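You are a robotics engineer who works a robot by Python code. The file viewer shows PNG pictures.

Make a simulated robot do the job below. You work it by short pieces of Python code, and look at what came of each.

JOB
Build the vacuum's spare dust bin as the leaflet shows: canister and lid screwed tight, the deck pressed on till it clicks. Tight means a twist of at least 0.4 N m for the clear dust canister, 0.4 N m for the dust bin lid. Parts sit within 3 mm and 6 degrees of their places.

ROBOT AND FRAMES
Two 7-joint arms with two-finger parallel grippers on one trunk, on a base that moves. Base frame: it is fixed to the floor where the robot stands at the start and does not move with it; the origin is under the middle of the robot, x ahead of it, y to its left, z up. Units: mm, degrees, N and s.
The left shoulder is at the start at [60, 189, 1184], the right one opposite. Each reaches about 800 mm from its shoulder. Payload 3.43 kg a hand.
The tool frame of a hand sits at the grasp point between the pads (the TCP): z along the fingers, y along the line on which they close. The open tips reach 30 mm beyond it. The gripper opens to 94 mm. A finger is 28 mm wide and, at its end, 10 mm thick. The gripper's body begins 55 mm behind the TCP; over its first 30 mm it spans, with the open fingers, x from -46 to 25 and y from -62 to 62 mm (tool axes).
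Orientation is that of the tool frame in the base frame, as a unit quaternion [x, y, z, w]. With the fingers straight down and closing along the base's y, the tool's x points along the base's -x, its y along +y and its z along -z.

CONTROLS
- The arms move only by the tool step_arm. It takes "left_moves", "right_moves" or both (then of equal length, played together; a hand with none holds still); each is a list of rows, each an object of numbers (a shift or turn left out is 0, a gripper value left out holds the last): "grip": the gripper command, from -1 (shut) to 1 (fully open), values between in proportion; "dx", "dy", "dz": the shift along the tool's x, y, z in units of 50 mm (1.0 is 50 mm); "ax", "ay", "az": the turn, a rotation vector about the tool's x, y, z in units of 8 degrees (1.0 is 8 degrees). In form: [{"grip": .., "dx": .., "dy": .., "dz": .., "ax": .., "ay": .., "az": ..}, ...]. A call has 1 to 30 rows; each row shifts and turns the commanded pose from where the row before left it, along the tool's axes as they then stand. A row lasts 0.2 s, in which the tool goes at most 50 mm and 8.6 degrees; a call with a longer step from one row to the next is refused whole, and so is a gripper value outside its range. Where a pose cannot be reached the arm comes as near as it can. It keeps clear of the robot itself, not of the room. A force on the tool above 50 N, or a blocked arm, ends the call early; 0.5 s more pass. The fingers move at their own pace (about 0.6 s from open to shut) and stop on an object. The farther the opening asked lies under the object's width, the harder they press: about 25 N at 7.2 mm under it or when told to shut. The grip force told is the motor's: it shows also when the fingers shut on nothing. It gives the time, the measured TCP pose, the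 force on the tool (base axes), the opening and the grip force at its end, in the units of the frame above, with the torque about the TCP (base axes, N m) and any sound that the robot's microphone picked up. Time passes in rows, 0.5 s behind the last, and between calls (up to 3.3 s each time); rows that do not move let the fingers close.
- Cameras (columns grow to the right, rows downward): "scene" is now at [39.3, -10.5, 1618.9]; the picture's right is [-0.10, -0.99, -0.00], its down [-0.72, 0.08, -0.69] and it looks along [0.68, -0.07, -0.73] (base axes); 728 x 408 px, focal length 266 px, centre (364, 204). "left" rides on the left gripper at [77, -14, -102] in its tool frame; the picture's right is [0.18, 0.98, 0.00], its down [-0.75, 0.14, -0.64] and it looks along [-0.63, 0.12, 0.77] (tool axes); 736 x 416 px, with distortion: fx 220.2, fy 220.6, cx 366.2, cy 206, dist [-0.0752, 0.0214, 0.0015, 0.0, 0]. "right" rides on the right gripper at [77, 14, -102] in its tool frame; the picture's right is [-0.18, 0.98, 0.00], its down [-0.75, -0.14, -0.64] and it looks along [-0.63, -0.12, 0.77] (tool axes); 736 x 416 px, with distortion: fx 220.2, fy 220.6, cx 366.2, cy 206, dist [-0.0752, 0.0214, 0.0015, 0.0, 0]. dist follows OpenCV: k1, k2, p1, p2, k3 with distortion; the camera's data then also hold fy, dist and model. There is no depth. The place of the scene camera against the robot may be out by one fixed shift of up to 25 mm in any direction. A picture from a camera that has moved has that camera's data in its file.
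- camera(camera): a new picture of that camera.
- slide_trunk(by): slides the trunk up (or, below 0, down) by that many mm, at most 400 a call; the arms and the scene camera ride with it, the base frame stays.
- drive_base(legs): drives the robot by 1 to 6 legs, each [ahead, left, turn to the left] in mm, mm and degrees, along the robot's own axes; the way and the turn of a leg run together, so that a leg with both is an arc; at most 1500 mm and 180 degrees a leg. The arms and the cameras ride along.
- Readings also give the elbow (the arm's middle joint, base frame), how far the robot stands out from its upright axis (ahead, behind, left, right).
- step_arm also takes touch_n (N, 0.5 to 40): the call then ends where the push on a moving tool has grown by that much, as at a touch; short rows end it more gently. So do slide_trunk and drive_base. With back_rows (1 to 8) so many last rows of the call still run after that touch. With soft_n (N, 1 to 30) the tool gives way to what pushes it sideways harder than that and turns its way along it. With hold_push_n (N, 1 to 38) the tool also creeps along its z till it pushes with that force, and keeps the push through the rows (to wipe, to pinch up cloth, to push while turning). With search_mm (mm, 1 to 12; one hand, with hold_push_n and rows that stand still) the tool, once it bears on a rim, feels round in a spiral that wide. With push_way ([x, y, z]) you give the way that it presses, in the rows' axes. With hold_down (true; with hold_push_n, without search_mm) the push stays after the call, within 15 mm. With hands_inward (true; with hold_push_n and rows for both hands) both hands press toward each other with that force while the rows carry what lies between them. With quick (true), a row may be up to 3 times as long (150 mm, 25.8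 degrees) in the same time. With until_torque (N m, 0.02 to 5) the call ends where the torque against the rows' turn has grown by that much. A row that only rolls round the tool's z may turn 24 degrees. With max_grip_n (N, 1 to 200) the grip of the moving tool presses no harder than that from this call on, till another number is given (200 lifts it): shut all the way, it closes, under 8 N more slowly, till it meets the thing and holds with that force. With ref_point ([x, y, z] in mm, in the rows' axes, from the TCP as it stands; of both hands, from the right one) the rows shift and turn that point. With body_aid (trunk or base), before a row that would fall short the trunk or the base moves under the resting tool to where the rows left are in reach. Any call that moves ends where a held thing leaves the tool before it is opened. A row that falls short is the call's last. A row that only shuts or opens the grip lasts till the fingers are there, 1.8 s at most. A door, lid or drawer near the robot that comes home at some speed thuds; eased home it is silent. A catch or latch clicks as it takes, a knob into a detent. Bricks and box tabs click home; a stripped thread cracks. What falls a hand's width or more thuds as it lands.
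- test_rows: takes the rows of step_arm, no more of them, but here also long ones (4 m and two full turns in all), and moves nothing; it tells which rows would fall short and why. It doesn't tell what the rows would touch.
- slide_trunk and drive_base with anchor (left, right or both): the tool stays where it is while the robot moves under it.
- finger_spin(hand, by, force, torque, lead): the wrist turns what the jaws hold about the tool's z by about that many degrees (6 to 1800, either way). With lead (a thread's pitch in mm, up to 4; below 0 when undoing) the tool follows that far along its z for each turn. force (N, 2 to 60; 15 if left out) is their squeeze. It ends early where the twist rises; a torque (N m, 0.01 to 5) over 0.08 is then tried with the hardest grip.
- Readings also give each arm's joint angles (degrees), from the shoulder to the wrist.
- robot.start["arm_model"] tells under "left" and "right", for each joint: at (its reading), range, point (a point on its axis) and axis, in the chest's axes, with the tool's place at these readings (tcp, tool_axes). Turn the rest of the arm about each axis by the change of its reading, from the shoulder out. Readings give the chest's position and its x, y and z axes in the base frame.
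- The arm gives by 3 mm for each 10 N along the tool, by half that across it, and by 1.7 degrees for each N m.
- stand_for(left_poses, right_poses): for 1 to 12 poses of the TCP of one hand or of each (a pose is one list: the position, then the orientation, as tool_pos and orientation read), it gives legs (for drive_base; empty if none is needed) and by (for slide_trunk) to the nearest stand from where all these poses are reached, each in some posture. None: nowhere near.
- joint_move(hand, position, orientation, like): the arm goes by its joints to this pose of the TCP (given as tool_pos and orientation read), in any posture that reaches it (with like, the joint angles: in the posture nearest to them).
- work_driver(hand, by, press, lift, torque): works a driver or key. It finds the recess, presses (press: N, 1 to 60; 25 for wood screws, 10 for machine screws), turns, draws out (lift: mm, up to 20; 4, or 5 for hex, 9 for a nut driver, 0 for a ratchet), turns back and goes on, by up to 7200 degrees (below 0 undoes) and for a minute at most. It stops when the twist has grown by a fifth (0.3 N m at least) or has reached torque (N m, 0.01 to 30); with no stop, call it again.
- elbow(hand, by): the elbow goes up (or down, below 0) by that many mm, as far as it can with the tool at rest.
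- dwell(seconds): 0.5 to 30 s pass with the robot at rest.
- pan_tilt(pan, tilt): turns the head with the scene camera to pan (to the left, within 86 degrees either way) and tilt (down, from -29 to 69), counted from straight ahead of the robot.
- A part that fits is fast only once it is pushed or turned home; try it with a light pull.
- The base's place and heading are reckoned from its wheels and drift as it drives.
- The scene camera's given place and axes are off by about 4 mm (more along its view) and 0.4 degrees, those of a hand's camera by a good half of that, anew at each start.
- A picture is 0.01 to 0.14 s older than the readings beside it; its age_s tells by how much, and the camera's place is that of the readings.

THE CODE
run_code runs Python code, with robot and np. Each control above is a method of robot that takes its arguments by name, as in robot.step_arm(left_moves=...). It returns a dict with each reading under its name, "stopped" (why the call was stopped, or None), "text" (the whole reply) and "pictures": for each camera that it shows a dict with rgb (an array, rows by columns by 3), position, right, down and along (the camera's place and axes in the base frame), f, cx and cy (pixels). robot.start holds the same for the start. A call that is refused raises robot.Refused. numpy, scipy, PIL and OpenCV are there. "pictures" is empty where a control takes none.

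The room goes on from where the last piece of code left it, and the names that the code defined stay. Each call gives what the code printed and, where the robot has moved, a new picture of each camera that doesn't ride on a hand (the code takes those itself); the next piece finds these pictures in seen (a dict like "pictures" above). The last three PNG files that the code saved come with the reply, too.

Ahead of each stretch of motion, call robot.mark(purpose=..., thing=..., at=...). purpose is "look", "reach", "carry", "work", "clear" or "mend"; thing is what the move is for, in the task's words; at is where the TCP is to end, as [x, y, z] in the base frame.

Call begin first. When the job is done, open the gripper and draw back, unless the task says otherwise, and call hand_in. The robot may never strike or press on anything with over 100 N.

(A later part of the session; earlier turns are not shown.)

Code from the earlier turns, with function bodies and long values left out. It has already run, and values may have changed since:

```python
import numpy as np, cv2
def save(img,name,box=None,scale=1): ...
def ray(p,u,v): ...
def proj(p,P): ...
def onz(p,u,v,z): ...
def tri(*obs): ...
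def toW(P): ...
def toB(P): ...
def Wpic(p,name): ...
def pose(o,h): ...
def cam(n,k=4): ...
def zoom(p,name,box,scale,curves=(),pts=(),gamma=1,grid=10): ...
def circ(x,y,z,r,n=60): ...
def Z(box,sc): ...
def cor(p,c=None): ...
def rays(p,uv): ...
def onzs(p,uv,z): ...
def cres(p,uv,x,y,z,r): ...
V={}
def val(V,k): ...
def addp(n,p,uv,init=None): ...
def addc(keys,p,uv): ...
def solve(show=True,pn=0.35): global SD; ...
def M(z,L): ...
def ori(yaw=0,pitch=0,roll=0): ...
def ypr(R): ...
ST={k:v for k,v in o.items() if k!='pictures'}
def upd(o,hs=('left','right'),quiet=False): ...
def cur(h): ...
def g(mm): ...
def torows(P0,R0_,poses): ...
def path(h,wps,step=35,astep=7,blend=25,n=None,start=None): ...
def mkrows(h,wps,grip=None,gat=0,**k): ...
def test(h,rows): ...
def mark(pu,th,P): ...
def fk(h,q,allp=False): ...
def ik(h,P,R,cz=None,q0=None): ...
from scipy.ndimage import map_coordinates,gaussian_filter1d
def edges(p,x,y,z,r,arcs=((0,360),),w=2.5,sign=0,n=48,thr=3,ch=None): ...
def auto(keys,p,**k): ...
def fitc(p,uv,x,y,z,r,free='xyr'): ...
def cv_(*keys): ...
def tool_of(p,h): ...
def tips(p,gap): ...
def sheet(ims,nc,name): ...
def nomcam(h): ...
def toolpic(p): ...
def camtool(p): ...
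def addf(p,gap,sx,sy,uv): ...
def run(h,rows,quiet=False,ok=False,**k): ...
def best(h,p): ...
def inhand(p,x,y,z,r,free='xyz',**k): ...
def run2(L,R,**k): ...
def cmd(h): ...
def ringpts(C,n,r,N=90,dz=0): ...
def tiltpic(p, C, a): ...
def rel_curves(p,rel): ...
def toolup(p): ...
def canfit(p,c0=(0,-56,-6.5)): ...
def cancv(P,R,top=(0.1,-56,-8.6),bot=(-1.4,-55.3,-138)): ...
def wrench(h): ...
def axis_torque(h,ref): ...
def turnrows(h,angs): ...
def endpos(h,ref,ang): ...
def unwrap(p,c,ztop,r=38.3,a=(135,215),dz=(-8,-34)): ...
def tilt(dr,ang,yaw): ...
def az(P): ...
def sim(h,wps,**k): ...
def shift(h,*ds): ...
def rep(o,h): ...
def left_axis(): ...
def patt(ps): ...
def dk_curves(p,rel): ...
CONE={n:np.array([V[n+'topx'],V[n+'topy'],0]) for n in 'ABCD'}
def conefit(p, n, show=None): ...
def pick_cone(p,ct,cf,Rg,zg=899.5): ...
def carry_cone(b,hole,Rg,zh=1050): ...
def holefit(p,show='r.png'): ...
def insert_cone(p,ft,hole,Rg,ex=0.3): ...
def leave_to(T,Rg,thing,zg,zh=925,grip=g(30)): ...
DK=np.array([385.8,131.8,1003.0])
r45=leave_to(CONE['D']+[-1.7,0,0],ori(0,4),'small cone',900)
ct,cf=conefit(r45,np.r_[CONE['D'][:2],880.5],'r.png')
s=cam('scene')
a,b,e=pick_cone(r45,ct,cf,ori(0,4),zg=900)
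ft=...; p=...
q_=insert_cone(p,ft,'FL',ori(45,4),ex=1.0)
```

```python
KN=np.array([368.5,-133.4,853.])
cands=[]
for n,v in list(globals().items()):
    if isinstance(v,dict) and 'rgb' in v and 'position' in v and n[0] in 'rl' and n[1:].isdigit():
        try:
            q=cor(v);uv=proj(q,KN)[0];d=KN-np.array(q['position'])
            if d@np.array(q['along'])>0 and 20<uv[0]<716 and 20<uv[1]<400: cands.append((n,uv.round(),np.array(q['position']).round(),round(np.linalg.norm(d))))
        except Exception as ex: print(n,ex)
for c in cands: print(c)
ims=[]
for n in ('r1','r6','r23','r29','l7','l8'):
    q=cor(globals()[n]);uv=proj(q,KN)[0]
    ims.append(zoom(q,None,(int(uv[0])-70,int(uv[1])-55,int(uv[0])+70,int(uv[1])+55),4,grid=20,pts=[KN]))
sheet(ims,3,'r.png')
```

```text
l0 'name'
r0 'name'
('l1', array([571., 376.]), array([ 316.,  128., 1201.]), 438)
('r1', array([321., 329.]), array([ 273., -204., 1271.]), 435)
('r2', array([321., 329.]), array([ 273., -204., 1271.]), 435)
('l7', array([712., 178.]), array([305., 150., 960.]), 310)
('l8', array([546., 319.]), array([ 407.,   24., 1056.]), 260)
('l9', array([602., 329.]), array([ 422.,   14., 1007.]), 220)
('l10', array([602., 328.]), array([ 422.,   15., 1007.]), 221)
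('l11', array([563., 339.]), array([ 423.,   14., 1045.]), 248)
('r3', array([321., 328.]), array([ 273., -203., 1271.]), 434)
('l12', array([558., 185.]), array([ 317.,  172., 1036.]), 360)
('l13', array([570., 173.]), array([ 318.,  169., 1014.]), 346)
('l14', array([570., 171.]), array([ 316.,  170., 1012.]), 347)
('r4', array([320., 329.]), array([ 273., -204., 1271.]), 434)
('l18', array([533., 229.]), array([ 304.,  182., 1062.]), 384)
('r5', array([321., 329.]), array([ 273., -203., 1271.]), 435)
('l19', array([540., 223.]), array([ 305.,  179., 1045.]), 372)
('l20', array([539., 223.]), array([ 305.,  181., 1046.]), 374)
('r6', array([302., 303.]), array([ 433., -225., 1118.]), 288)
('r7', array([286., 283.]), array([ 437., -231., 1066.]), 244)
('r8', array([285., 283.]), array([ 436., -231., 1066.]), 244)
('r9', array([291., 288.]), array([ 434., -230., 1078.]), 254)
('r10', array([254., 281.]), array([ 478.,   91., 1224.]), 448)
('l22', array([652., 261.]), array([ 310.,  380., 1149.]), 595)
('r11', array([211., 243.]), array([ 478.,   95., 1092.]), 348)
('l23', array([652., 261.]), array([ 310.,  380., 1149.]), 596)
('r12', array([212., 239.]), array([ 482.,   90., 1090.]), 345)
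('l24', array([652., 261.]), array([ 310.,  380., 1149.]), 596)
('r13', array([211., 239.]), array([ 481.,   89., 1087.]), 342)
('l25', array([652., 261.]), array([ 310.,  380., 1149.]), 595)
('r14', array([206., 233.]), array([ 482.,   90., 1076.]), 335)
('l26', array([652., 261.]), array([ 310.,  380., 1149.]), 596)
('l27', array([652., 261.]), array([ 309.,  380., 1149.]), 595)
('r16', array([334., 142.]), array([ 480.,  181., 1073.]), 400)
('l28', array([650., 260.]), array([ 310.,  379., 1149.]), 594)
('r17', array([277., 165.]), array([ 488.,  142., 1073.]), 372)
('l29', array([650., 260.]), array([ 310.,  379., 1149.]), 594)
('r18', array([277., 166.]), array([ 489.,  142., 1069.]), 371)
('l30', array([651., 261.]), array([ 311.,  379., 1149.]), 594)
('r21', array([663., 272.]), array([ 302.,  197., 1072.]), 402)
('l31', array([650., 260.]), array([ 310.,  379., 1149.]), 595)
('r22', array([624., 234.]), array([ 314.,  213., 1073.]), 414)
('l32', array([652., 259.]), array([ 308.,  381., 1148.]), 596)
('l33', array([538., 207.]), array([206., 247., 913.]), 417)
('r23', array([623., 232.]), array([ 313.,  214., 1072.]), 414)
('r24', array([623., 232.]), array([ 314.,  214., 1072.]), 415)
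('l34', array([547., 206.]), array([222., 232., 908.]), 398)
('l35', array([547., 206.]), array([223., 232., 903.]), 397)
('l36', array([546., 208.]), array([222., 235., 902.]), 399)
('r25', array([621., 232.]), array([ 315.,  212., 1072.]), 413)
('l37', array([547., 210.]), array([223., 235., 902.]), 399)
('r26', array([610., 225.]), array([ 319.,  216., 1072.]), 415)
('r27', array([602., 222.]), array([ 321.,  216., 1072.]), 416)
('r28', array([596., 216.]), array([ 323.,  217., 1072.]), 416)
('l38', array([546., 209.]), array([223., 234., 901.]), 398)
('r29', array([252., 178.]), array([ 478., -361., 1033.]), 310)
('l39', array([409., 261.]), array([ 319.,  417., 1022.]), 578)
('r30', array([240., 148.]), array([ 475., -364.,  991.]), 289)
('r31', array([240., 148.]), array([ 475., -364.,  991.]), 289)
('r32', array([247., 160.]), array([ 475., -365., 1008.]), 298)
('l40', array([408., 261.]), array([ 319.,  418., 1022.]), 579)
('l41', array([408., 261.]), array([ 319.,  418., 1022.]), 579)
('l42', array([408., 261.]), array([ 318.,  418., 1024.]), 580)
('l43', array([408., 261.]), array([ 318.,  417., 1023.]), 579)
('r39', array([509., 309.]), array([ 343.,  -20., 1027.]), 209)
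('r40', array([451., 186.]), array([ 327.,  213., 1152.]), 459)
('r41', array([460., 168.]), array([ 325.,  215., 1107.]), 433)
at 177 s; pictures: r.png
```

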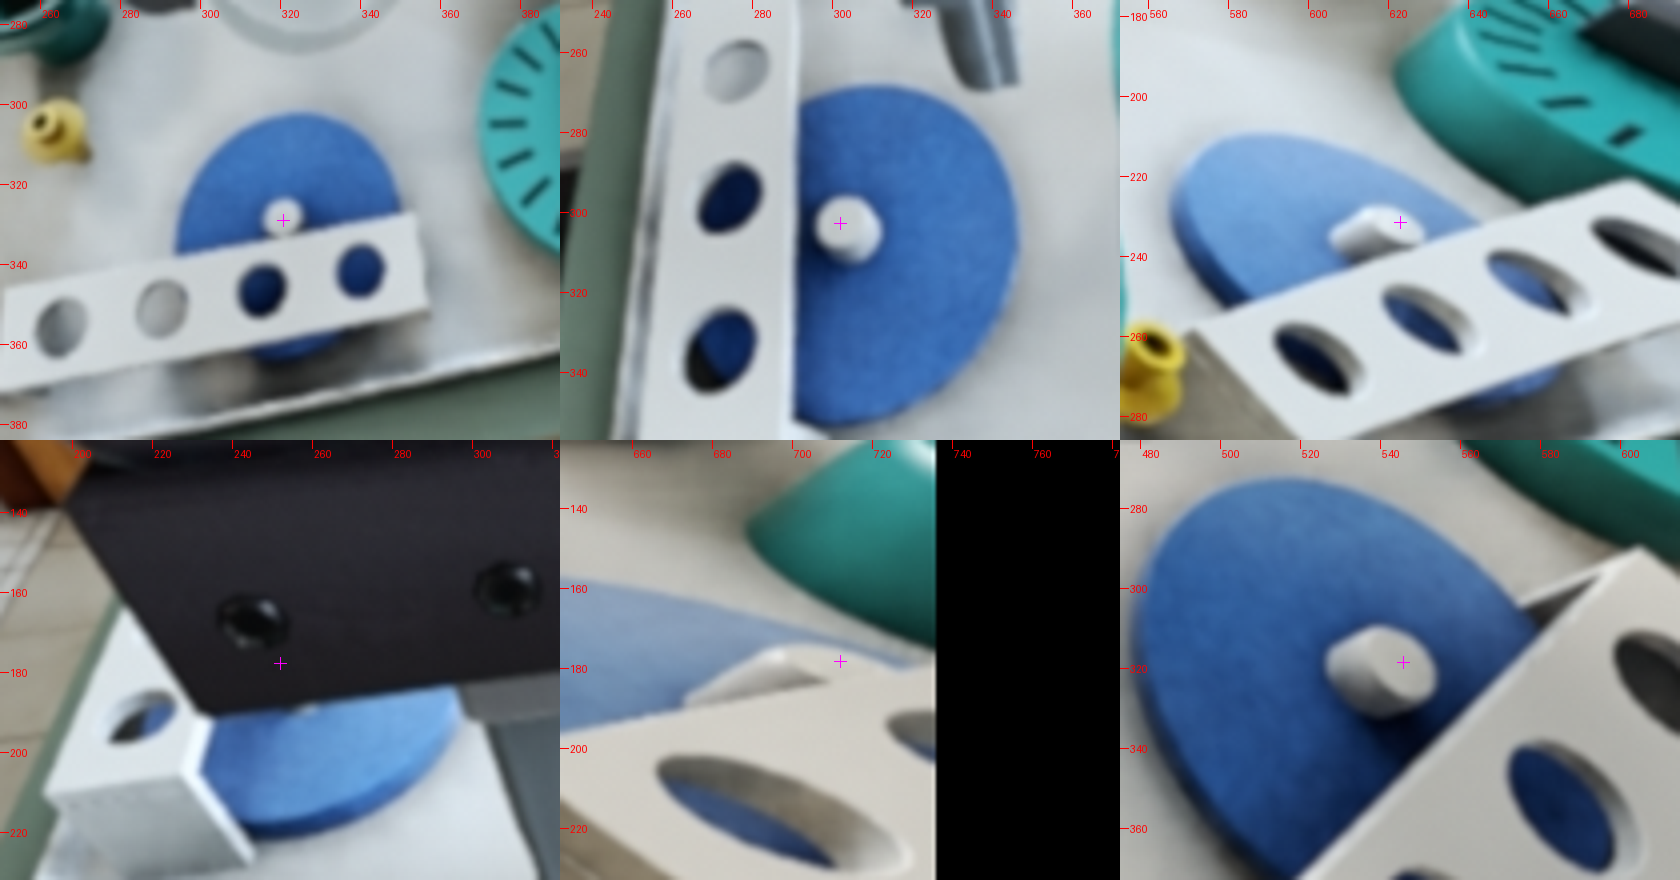

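```python
ims=[]
for n in ('r7','l9','l11','r39','r14','l8'):
    q=cor(globals()[n]);uv=proj(q,KN)[0]
    cs=[circ(*KN,8,24),circ(KN[0],KN[1],835,8,24),circ(KN[0],KN[1],835,50,60),circ(KN[0],KN[1],826,50,60),np.array([[357,y,868] for y in np.arange(-191,-21,3.)])]
    ims.append(zoom(q,None,(int(uv[0])-70,int(uv[1])-55,int(uv[0])+70,int(uv[1])+55),4.5,grid=20,curves=cs))
sheet(ims,3,'r.png')
print(V)
```

```text
{'Atopx': np.float64(352.8038586029961), 'Atopy': np.float64(5.934520193500011), 'Atopz': np.float64(879.8257257639283), 'Btopx': np.float64(418.8631079927667), 'Btopy': np.float64(-34.949239918530175), 'Btopz': np.float64(880.0191084139872), 'Btipx': np.float64(419.89630232410815), 'Btipy': np.float64(-35.17393432793299), 'Btipz': np.float64(824.1261987403208), 'h1x': np.float64(339.12596508419733), 'h1y': np.float64(-46.4187647937062), 'h1z': np.float64(868.2968275026991), 'h2x': np.float64(339.2117596853231), 'h2y': np.float64(-86.50715372871502), 'h2z': np.float64(868.1012723718402), 'rBLx': np.float64(356.81232490217815), 'rBLy': np.float64(-21.74647937625679), 'rBLz': np.float64(868.0419230918558), 'rFLx': np.float64(321.06589771498034), 'rFLy': np.float64(-21.5437151228847), 'rFLz': np.float64(868.0801700066262), 'rBRx': np.float64(357.78031347832615), 'rBRy': np.float64(-191.31549448381108), 'rBRz': np.float64(868.7411323756655), 'knobx': np.float64(368.77818172654804), 'knoby': np.float64(-133.57676028499412), 'knobz': np.float64(852.8739779572285), 'Dtipx': np.float64(601.8749031549895), 'Dtipy': np.float64(-168.0708813127195), 'Dtipz': np.float64(828.4869238679723), 'leafx': np.float64(648.1209058630244), 'leafy': np.float64(161.62419684363888), 'leafz': np.float64(867.3003753441541), 'Ctipx': np.float64(604.0980959437235), 'Ctipy': np.float64(-93.25239381855643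), 'Ctipz': np.float64(824.9546027287588), 'tFRx': np.float64(270.6689294187651), 'tFRy': np.float64(-412.49737999505714), 'tFRz': np.float64(822.5770843208926), 'canx': np.float64(507.1034765339801), 'cany': np.float64(-151.135299461124), 'canz': np.float64(956.1485771983646), 'canro': np.float64(60.44726390094482), 'canz0': np.float64(826.9610117553337), 'canr0': np.float64(56.599995850306016), 'conx': np.float64(488.0372901155491), 'cony': np.float64(-21.774299905505718), 'conz': np.float64(902.6816698548422), 'conri': np.float64(31.285371867557), 'basex': np.float64(546.8290126312352), 'basey': np.float64(410.6922061153087), 'bossz': np.float64(847.9067868615377), 'bossr': np.float64(17.147637763604756), 'rimz': np.float64(841.9928118553179), 'rimro': np.float64(62.892057392847605), 'tabz': np.float64(824.3349996388487), 'floorz': np.float64(829.5331384057358), 'rimri': np.float64(60.077577840299845), 'fd': np.float64(1.1270544483275733), 'fw': np.float64(13.936148940280576), 'fz': np.float64(29.578786156351995), 'b2x': np.float64(476.7458680776527), 'b2y': np.float64(300.1831001926927), 'b3x': np.float64(383.72040732662714), 'b3y': np.float64(134.9265965337668), 'conro': np.float64(35.01537018475291), 'cfz': np.float64(894.1358855066816), 'cfr': np.float64(41.2573523184949), 'cbz': np.float64(826.5387558708252), 'cbr': np.float64(21.814370774842363), 'shx': np.float64(592.3016221433413), 'shy': np.float64(-25.074893448776244), 'shz': np.float64(889.3525748588918), 'shri': np.float64(35.00012389827214), 'shro': np.float64(39.343487550930035), 'Ctopx': np.float64(602.7632374025758), 'Ctopy': np.float64(-93.34552746551223), 'Ctopz': np.float64(881.2632884757102), 'canri': np.float64(55.64976925376361), 'canzb': np.float64(944.7204392486739), 'b4x': np.float64(383.9975569332997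), 'b4y': np.float64(132.2677457338282), 'Dtopx': np.float64(603.6328775251973), 'Dtopy': np.float64(-168.12393232635918), 'Dtopz': np.float64(879.4169108081048), 'dkx': np.float64(542.3345379027747), 'dky': np.float64(-285.37208233449184), 'dkz': np.float64(872.5508356320566), 'dkri': np.float64(51.9531540173566), 'dkro': np.float64(54.98227054386564), 'dfz': np.float64(830.5126152799118), 'dfr': np.float64(58.68302570212912), 'ldz': np.float64(855.3653646008746), 'ldr': np.float64(45.49705030610897), 'dflz': np.float64(837.827805602062)}
at 177 s; pictures: r.png
```

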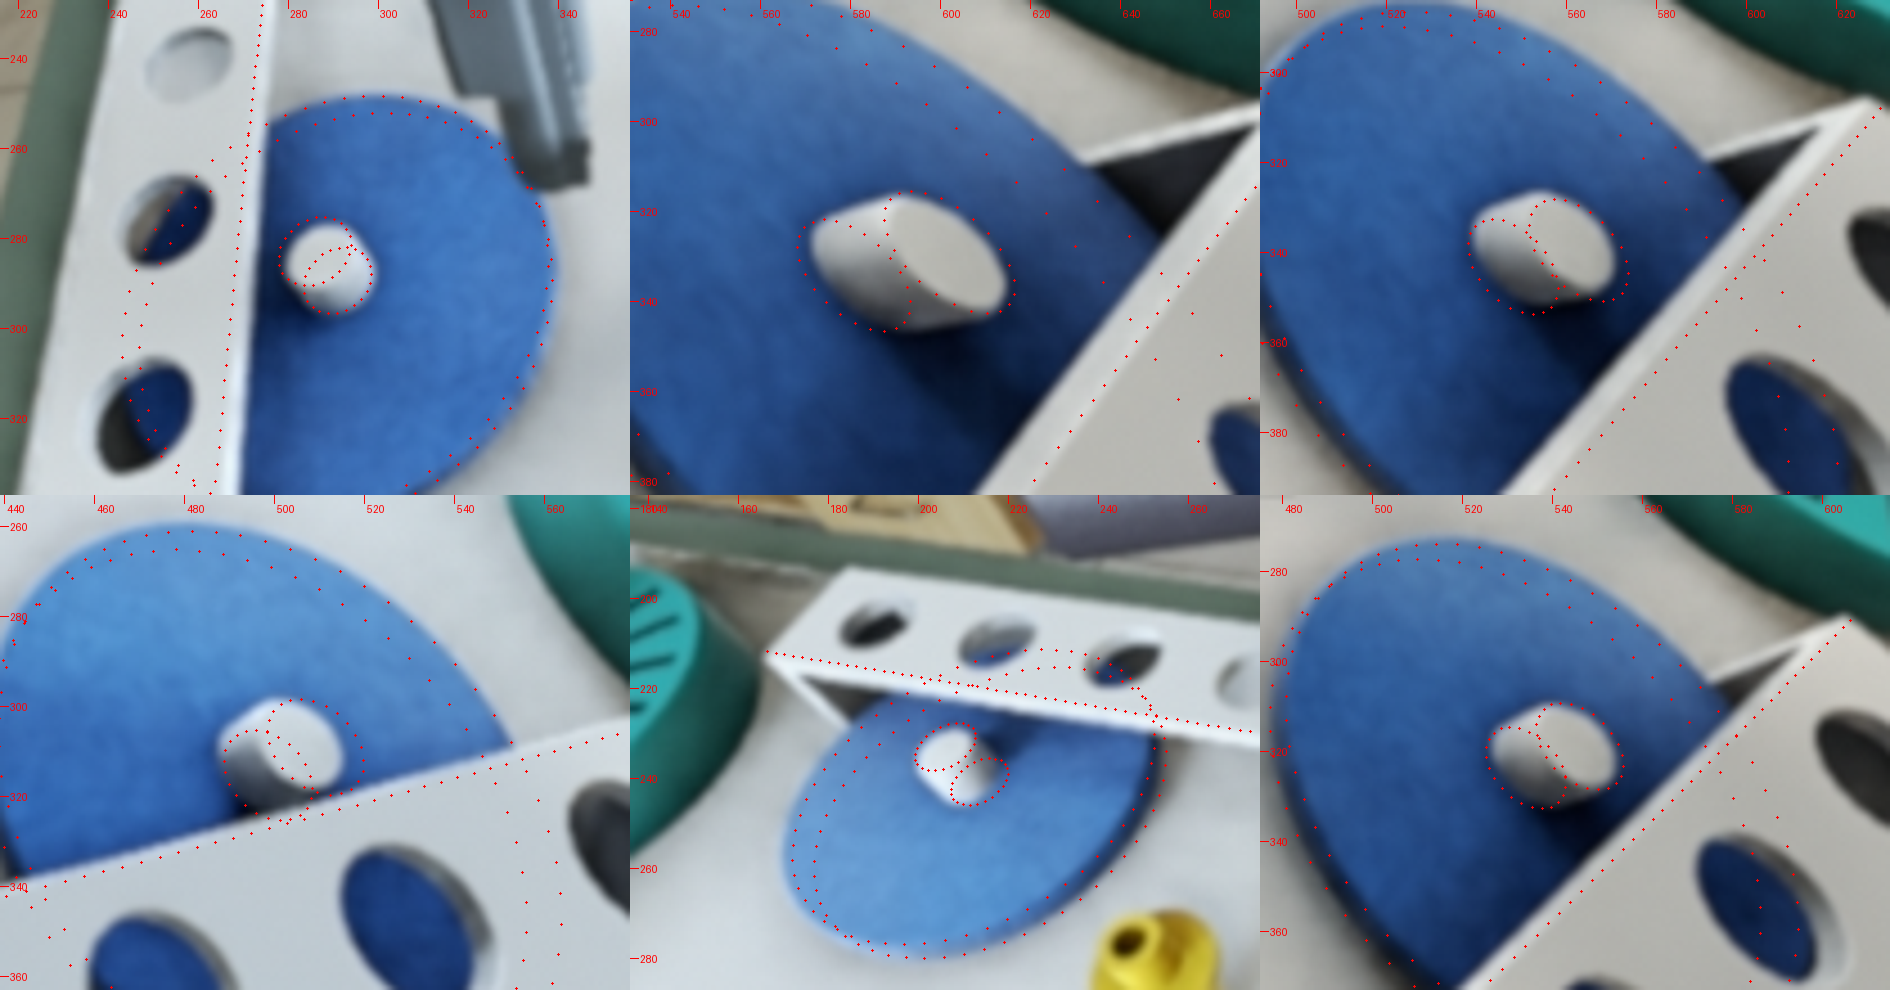

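```python
r50=leave_to(np.array([375.,-133.4,0]),ori(0,0),'filter',869,zh=905,grip=g(34))
cs=[circ(*KN,7.5,24),circ(KN[0],KN[1],836.5,50.7,60),np.array([[357.5,y,868.3] for y in np.arange(-191,-21,3.)])]
zoom(cor(r50),'r.png',(270,180,470,340),6,grid=20,curves=cs)
s=cam('scene');zoom(cor(s),'s.png',(280,180,460,290),6,grid=20,gamma=.7)
l50=cam('left');zoom(cor(l50),'l.png',(315,165,475,300),7,grid=20,curves=cs)
print(camtool(r50))
```

```text
TEST every row is in reach
t 181.3 stopped: None chest z 1282.8 ["right joints allow a turn about the tool's z of: [320.0, -340.0]"]
  right [ 376.14 -134.45  906.  ] ypr [ 0.03 -0.13 -0.1 ] F [-0.52 -0.5  -0.4 ] M [0.02 0.01 0.03] gap 33.9 0.0 q [-9.5, 41.7, 44.2, 90.6, 1.0, 3.5, 8.5]
(array([ 374.58, -134.66,  906.71]), array([[-1., -0., -0.],
       [-0.,  1., -0.],
       [ 0., -0., -1.]]))
at 181 s; pictures: scene, r.png, s.png, l.png
```

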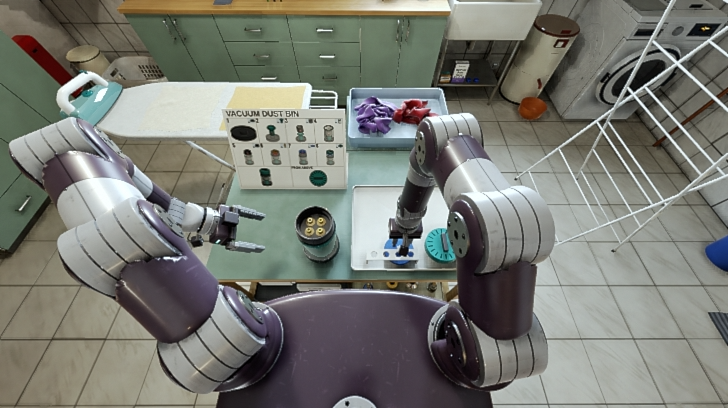

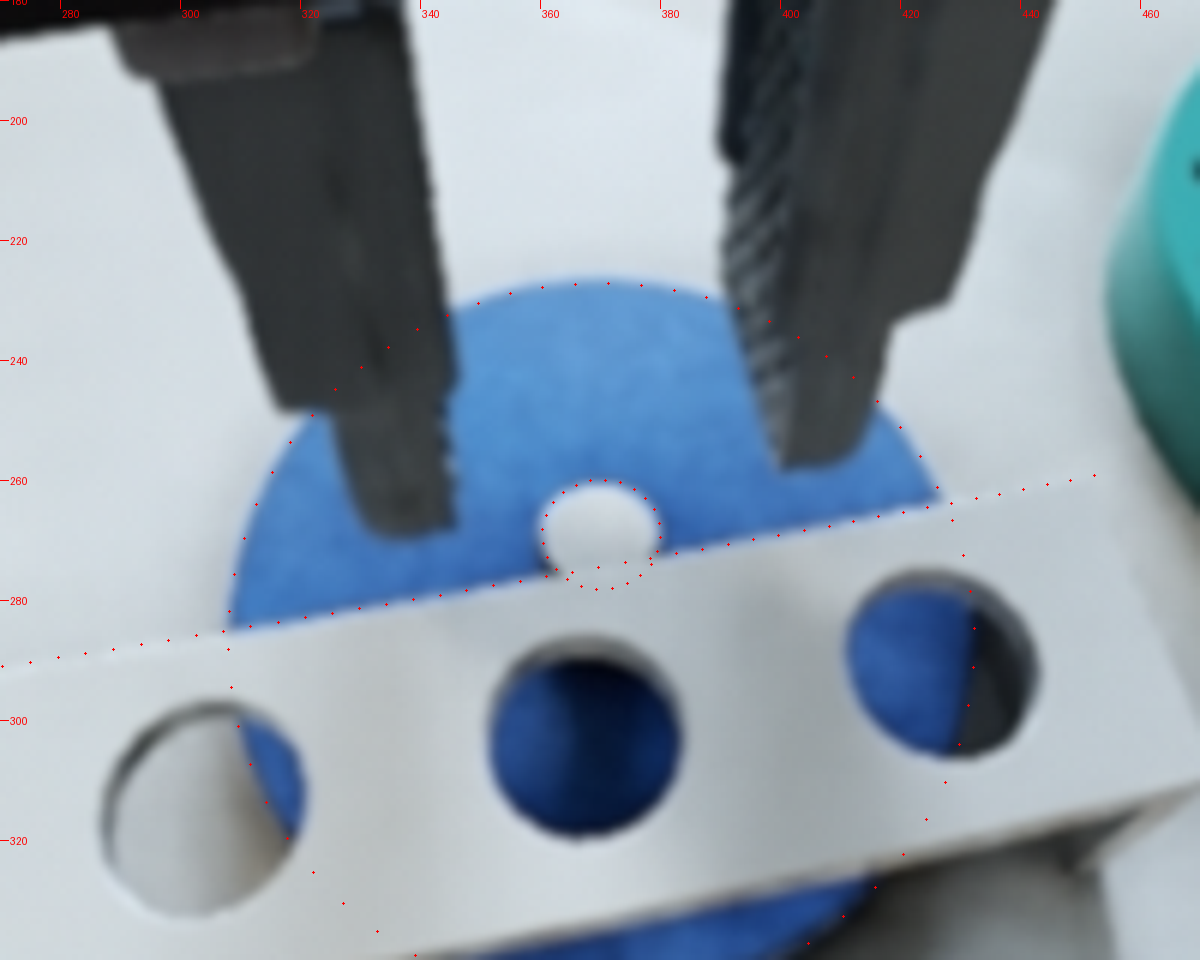

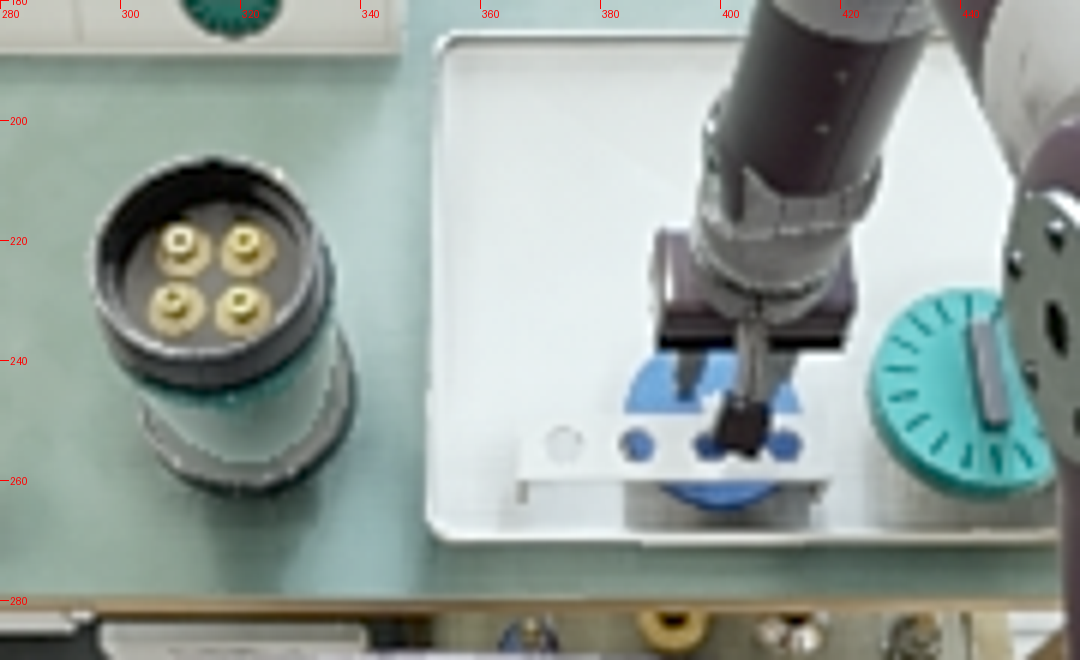

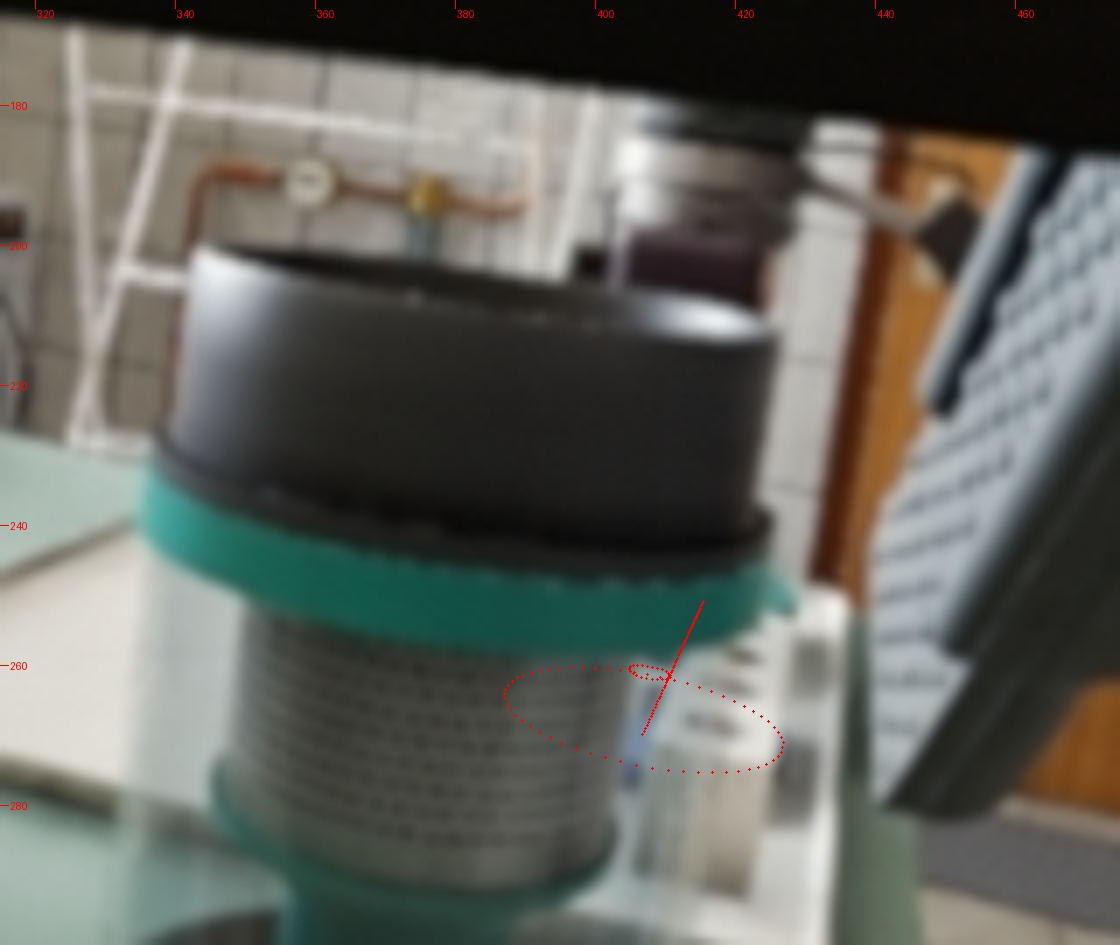

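```python
fk,_=inhand(r50,*KN,7.5,arcs=((-100,100),),sign=-1,w=2.5,free='xy',n=48,ch=(1,0,0))
fd,_=inhand(r50,KN[0],KN[1],836.5,50.7,arcs=((-22,25),(50,100),(-85,-62)),sign=1,w=2.5,free='xyr',n=120,ch=(1,0,-1))
Pc,Rc=camtool(r50);P,R=best('right',r50)
dy=(fk[1]+fd[1])/2-Pc[1];print(dy)
T=np.array([P[0]+(375-Pc[0])*.5,P[1]+dy,0])
o=run('right',torows(P,R,[(T+[0,0,z_],ori(0,0)) for z_ in (901,896,891,886,881,876,872,869.5)]),touch_n=3)
r51=cam('right');zoom(cor(r51),'r.png',(270,180,470,340),6,grid=20,curves=cs);print(camtool(r51))
```

```text
fit (array([ 368.16, -133.08,  853.  ,    7.5 ]), 0.29, 27) in tool [ 6.27  1.65 53.72]
fit (array([ 369.5 , -133.4 ,  836.5 ,   50.36]), 0.15, 36) in tool [ 4.88  1.36 70.22]
1.417645460687595
t 183.3 stopped: None chest z 1282.8 ["right joints allow a turn about the tool's z of: [320.0, -340.0]"]
  right [ 375.3  -132.63  869.3 ] ypr [ 0.03 -0.    0.  ] F [-0.92 -0.01 -0.2 ] M [ 0.   -0.04  0.01] gap 33.9 0.0 q [-9.8, 48.9, 44.6, 84.9, 1.3, 1.4, 8.4]
(array([ 375.48, -133.11,  870.63]), array([[-1., -0., -0.],
       [-0.,  1., -0.],
       [ 0., -0., -1.]]))
at 183 s; pictures: scene, r.png
```

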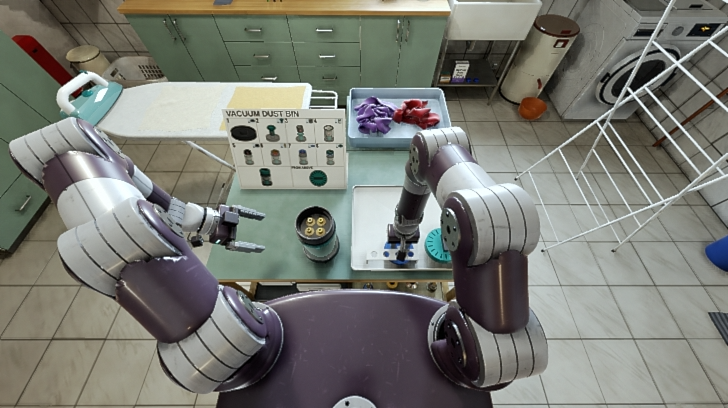

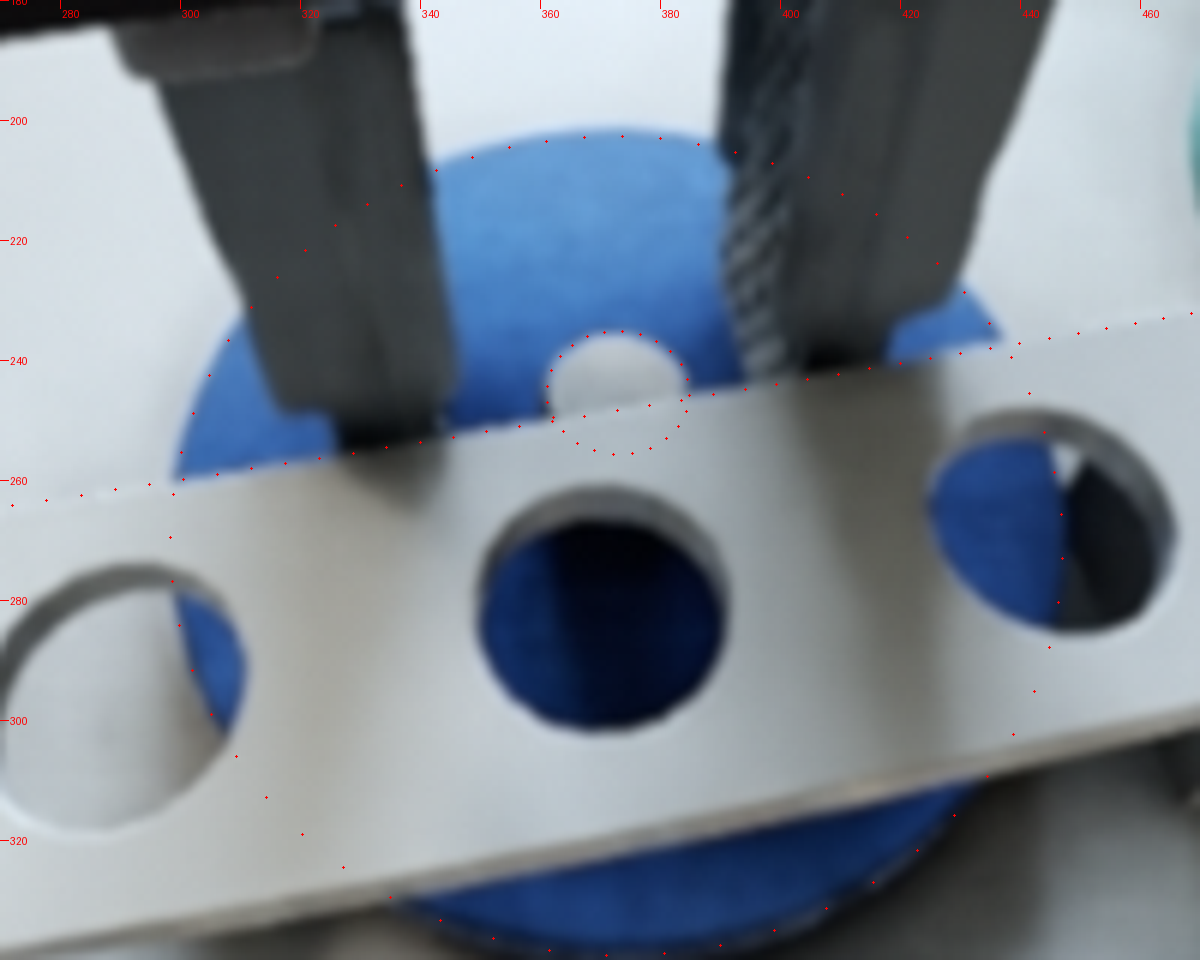

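```python
o=run('right',[{'grip':-1}],max_grip_n=16)
gap=ST.get('right_gap',None)
print({k:v for k,v in o.items() if 'open' in k or 'grip' in k})
r52=cam('right')
op=[v for k,v in o.items() if k.startswith('right') and ('open' in k or 'gap' in k)][0]
assert 12<op<17
mark('carry','filter',DK+[-7,0,27])
o=run('right',shift('right',[1.5,1,3],[6,1.5,2],[12,2,1],[14,2,1],[14,2,1],[9,2,2]))
r53=cam('right');zoom(cor(r53),'r.png',(270,180,470,360),6,grid=20);print(camtool(r53))
```

```text
t 184.6 stopped: None chest z 1282.8 ["right joints allow a turn about the tool's z of: [320.0, -340.0]"]
  right [ 375.19 -133.12  869.5 ] ypr [ 0.03 -0.01 -0.11] F [0.34 0.13 1.5 ] M [0.01 0.07 0.01] gap 15.0 14.9 q [-9.7, 49.0, 44.5, 85.1, -0.3, 1.4, 9.9]
{}
t 186.2 stopped: None chest z 1282.8 ["right joints allow a turn about the tool's z of: [160.0, -180.0]"]
  right [ 432.01 -122.23  878.2 ] ypr [ 0.14 -0.01 -0.11] F [ 0.78 -0.17  0.  ] M [ 0.03  0.   -0.02] gap 15.0 14.6 q [-9.9, 53.0, 37.8, 77.1, -0.3, 11.8, 10.1]
(array([ 432.95, -121.78,  879.28]), array([[-1., -0.,  0.],
       [-0.,  1., -0.],
       [-0., -0., -1.]]))
at 186 s; pictures: scene, r.png
```

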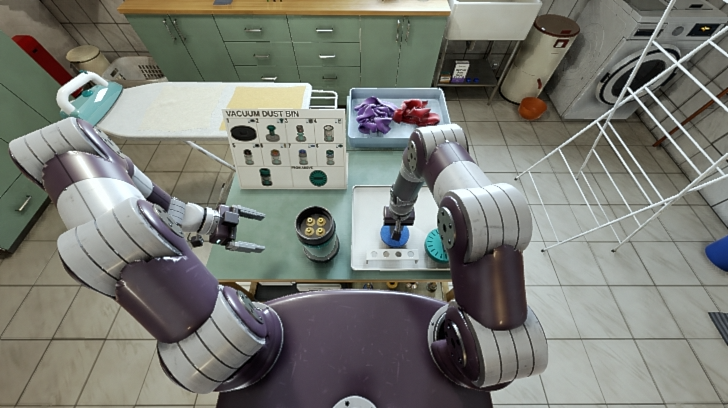

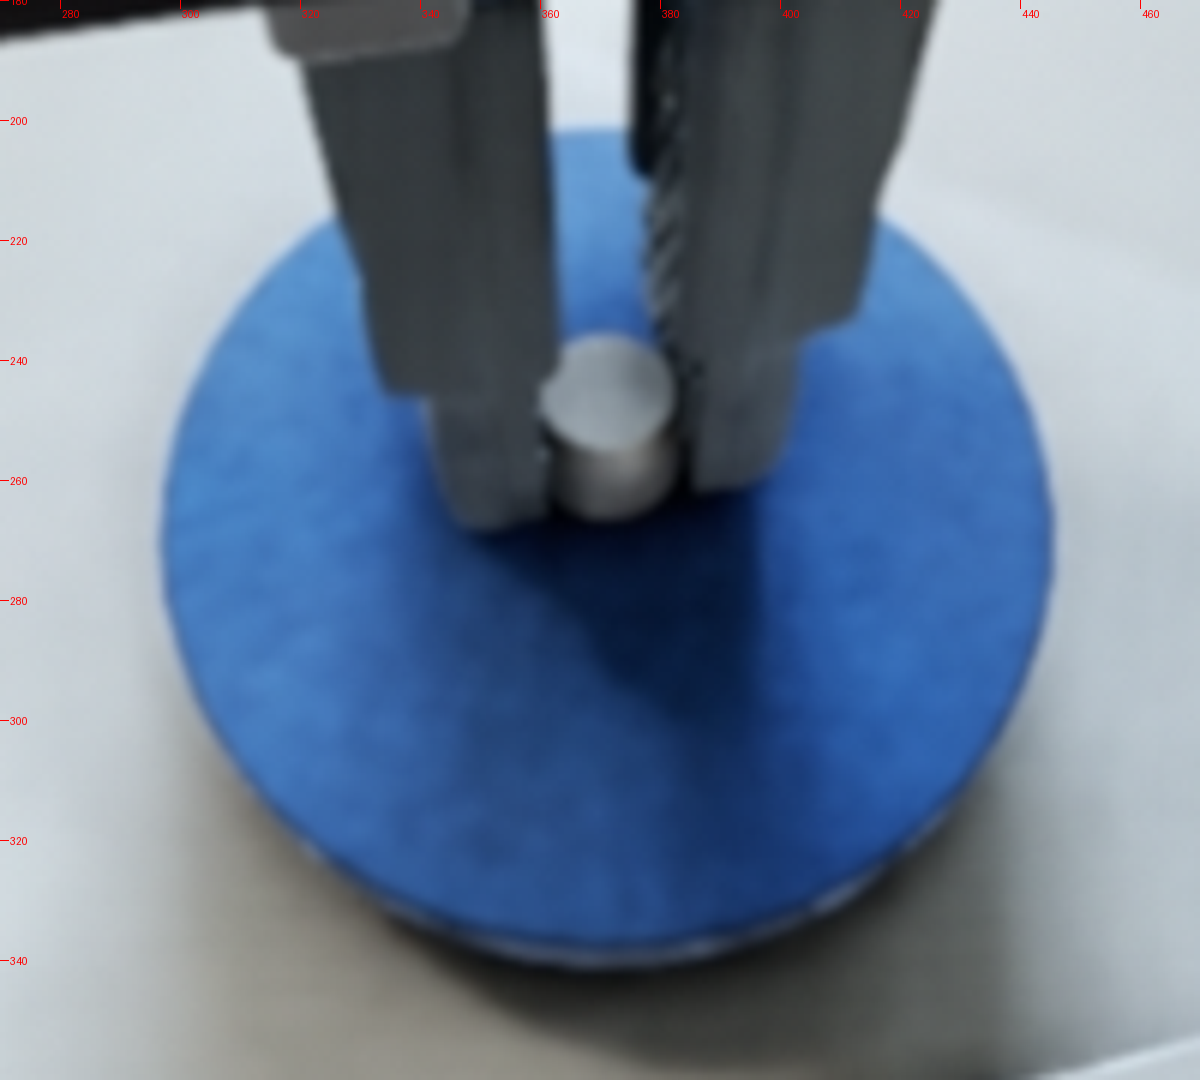

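```python
Pc,Rc=camtool(r53);c=Pc+Rc@[6.3,0,33.5]
fdisc,reld=inhand(r53,*c,50.4,arcs=((-3,5),(48,125),(-125,-50)),sign=1,w=2.5,free='xyr',n=120,ch=(1,0,-1))
fdisc2,reld2=inhand(r53,*c,50.4,arcs=((-3,5),(48,310)),sign=1,w=2.5,free='xyr',n=120,ch=(1,0,-1))
c=Pc+Rc@[6.8,0,17.5]
fkn,relk=inhand(r53,*c,7.5,arcs=((-30,30),(110,250)),sign=-1,w=2,free='xy',n=48,ch=(1,0,0))
fkn2,relk2=inhand(r53,*c,7.5,arcs=((-30,30),(110,290)),sign=-1,w=2,free='xyr',n=48,ch=(1,0,0))
P,R=best('right',r53);T=DK*[1,1,0]+[6.5+.5,.5,0]
mark('carry','filter',T+[0,0,1030])
rows=mkrows('right',[(P+[0,0,70],ori(0,0)),(np.array([415,-25,1085.]),ori(0,0)),(T+[0,0,1085],ori(0,0)),(T+[0,0,1066],ori(0,0))],step=30,blend=18,start=(P,R))
assert test('right',rows).startswith('every')
run('right',rows)
r54=cam('right');l54=cam('left')
zoom(cor(r54),'r.png',(270,180,470,380),5.5,grid=20,gamma=.7,curves=[circ(*DK,55),circ(*DK,52)])
zoom(cor(l54),'l.png',(315,165,445,270),8,grid=20,curves=[circ(*DK,55)])
```

```text
fit (array([ 427.18, -121.13,  845.76,   50.62]), 0.17, 52) in tool [ 5.87  0.72 33.5 ]
fit (array([ 426.96, -121.08,  845.76,   50.62]), 0.24, 88) in tool [ 6.09  0.78 33.5 ]
fit (array([ 426.51, -120.95,  861.76,    7.5 ]), 0.53, 27) in tool [ 6.49  0.87 17.5 ]
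fit (array([ 426.23, -120.87,  861.76,    7.11]), 0.12, 32) in tool [ 6.78  0.95 17.5 ]
TEST every row is in reach
t 189.7 stopped: None chest z 1283.6 ["right joints allow a turn about the tool's z of: [120.0, -210.0]"]
  right [ 391.92  130.58 1067.2 ] ypr [-0.44 -0.07  0.47] F [ 0.45 -0.3  -0.4 ] M [ 0.01  0.03 -0.01] gap 15.0 14.4 q [-43.6, 37.5, 24.1, 77.5, 0.6, 40.5, 43.6]
at 190 s; pictures: scene, r.png, l.png
```

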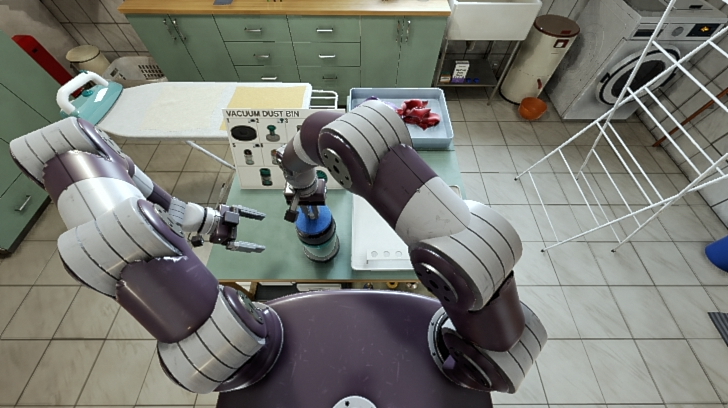

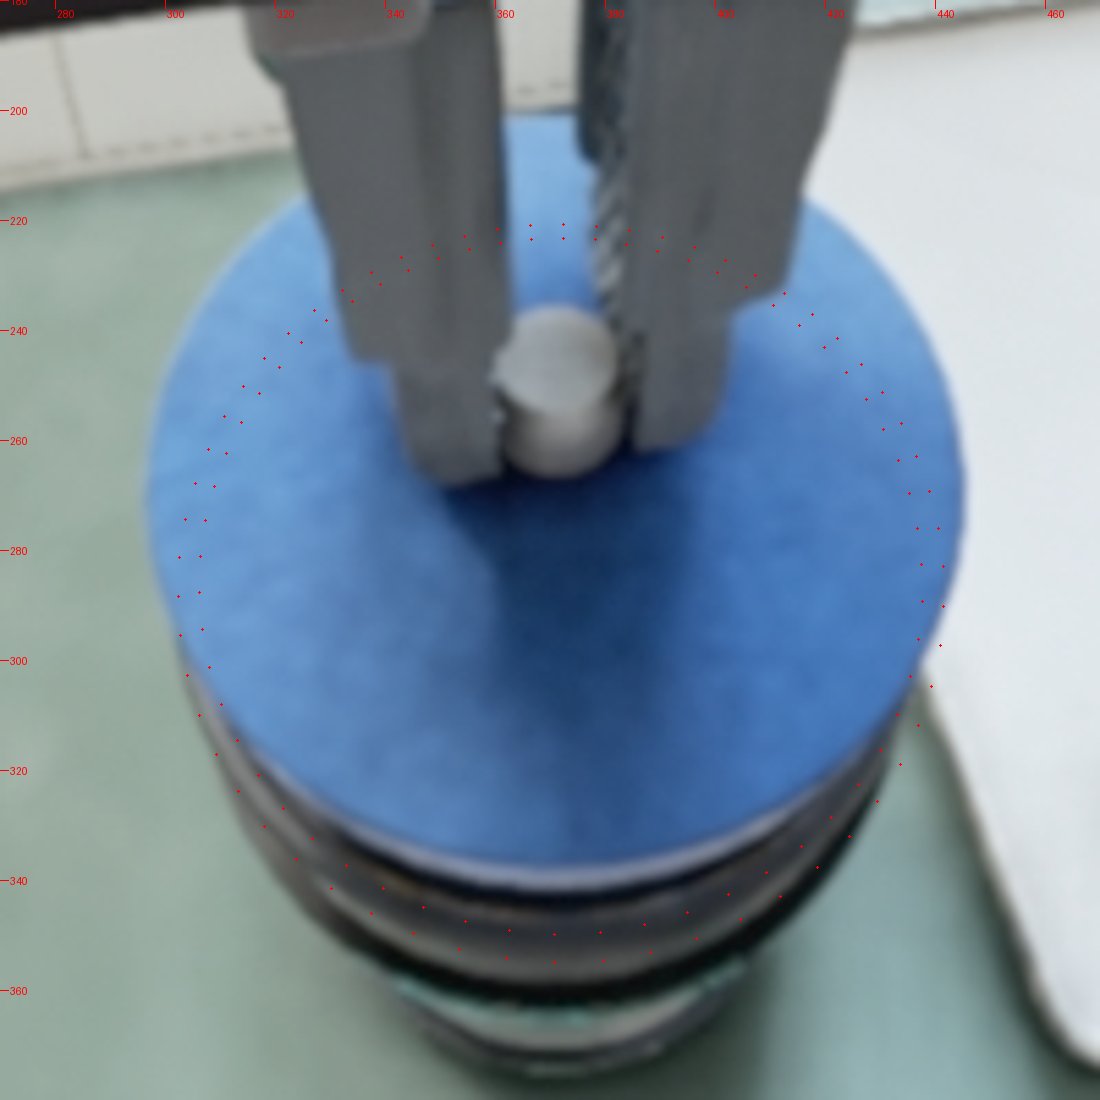

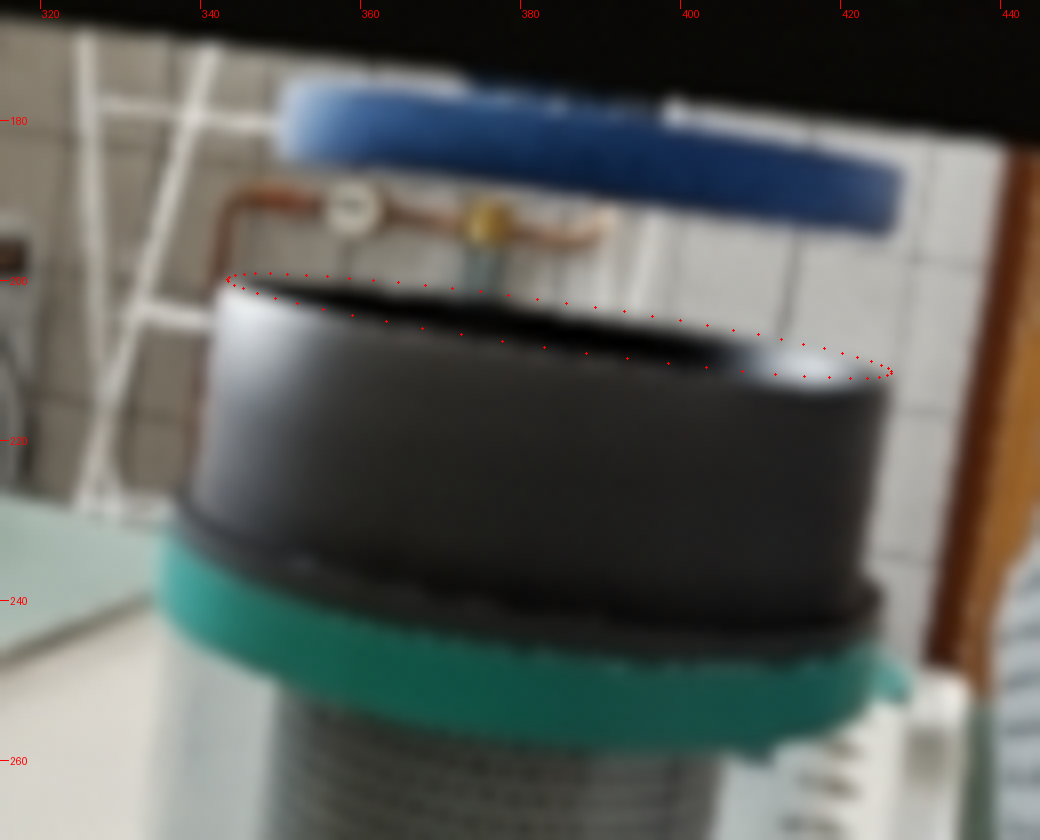

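```python
def sil(p,C,r,zs,w=4,ch=None):
    # sideways offsets (mm, to the left as seen) of both outlines of an upright cylinder from the model's
    q=cor(p);img=p['rgb'].astype(float);cp=np.array(q['position']);d=np.array(C[:2])-cp[:2];D=np.linalg.norm(d);a0=np.arctan2(d[1],d[0]);h=np.arcsin(r/D);L=np.sqrt(D*D-r*r)
    if ch is not None: img=(img@np.array(ch,float))[...,None]
    res=[]
    for s_ in(1,-1):
        ss=np.arange(-w-1.5,w+1.51,.1);pr=0
        for z_ in zs:
            an=a0+s_*h+ss/L;uv=proj(q,np.c_[cp[0]+L*np.cos(an),cp[1]+L*np.sin(an),np.full(len(ss),z_)])
            pr=pr+np.stack([map_coordinates(img[...,c],[uv[:,1]-.5,uv[:,0]-.5],order=3) for c in range(img.shape[2])],1)
        m=np.linalg.norm(gaussian_filter1d(pr,5,axis=0,order=1),axis=1)[15:-15];res.append(ss[15:-15][m.argmax()])
    return np.round([(res[0]+res[1])/2,r+(res[0]-res[1])/2,np.degrees(a0)],2)
print('deck',sil(l54,DK,55,np.arange(975,999,2.)),'deck top',sil(l54,DK,55,np.arange(992,1000,1.)))
print('disc',sil(l54,DK,50.6,np.arange(1025,1031,1.),ch=(1,0,-1)),sil(l54,DK,50.6,np.arange(1025,1031,1.)))
Pc,Rc=camtool(r54);print(Pc,ypr(Rc),'disc centre',Pc+Rc@[6.1,.8,33.5],Pc+Rc@[6.1,.8,44])
fo,rel=inhand(r54,*DK,55,arcs=((105,135),(225,250)),sign=1,w=3.5,free='y',n=120,ch=(-1,2,0))
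fo2,rel=inhand(r54,*DK,55,arcs=((105,250),),sign=0,w=2,free='xy',n=120)
fi,rel=inhand(r54,*DK,52,arcs=((130,230),),sign=0,w=2,free='xy',n=120)
zoom(cor(r54),'r.png',(290,280,450,380),9,grid=20,gamma=.6,curves=[circ(*fo)])
```

```text
deck [  0.45  55.75 -76.66] deck top [  0.35  55.65 -76.66]
disc [ -1.05  50.25 -76.66] [ -2.65  49.25 -76.66]
[ 392.99  130.91 1067.39] [-0.44 -0.07  0.47] disc centre [ 386.86  132.03 1033.9 ] [ 386.85  132.12 1023.4 ]
fit (array([ 385.8 ,  132.54, 1003.  ,   55.  ]), 0.72, 11) in tool [ 7.12  1.05 64.41]
fit (array([ 386.16,  132.06, 1003.  ,   55.  ]), 0.87, 35) in tool [ 6.76  0.56 64.4 ]
fit (array([ 386.7 ,  132.11, 1003.  ,   52.  ]), 0.82, 18) in tool [ 6.22  0.62 64.4 ]
at 190 s; pictures: r.png
```

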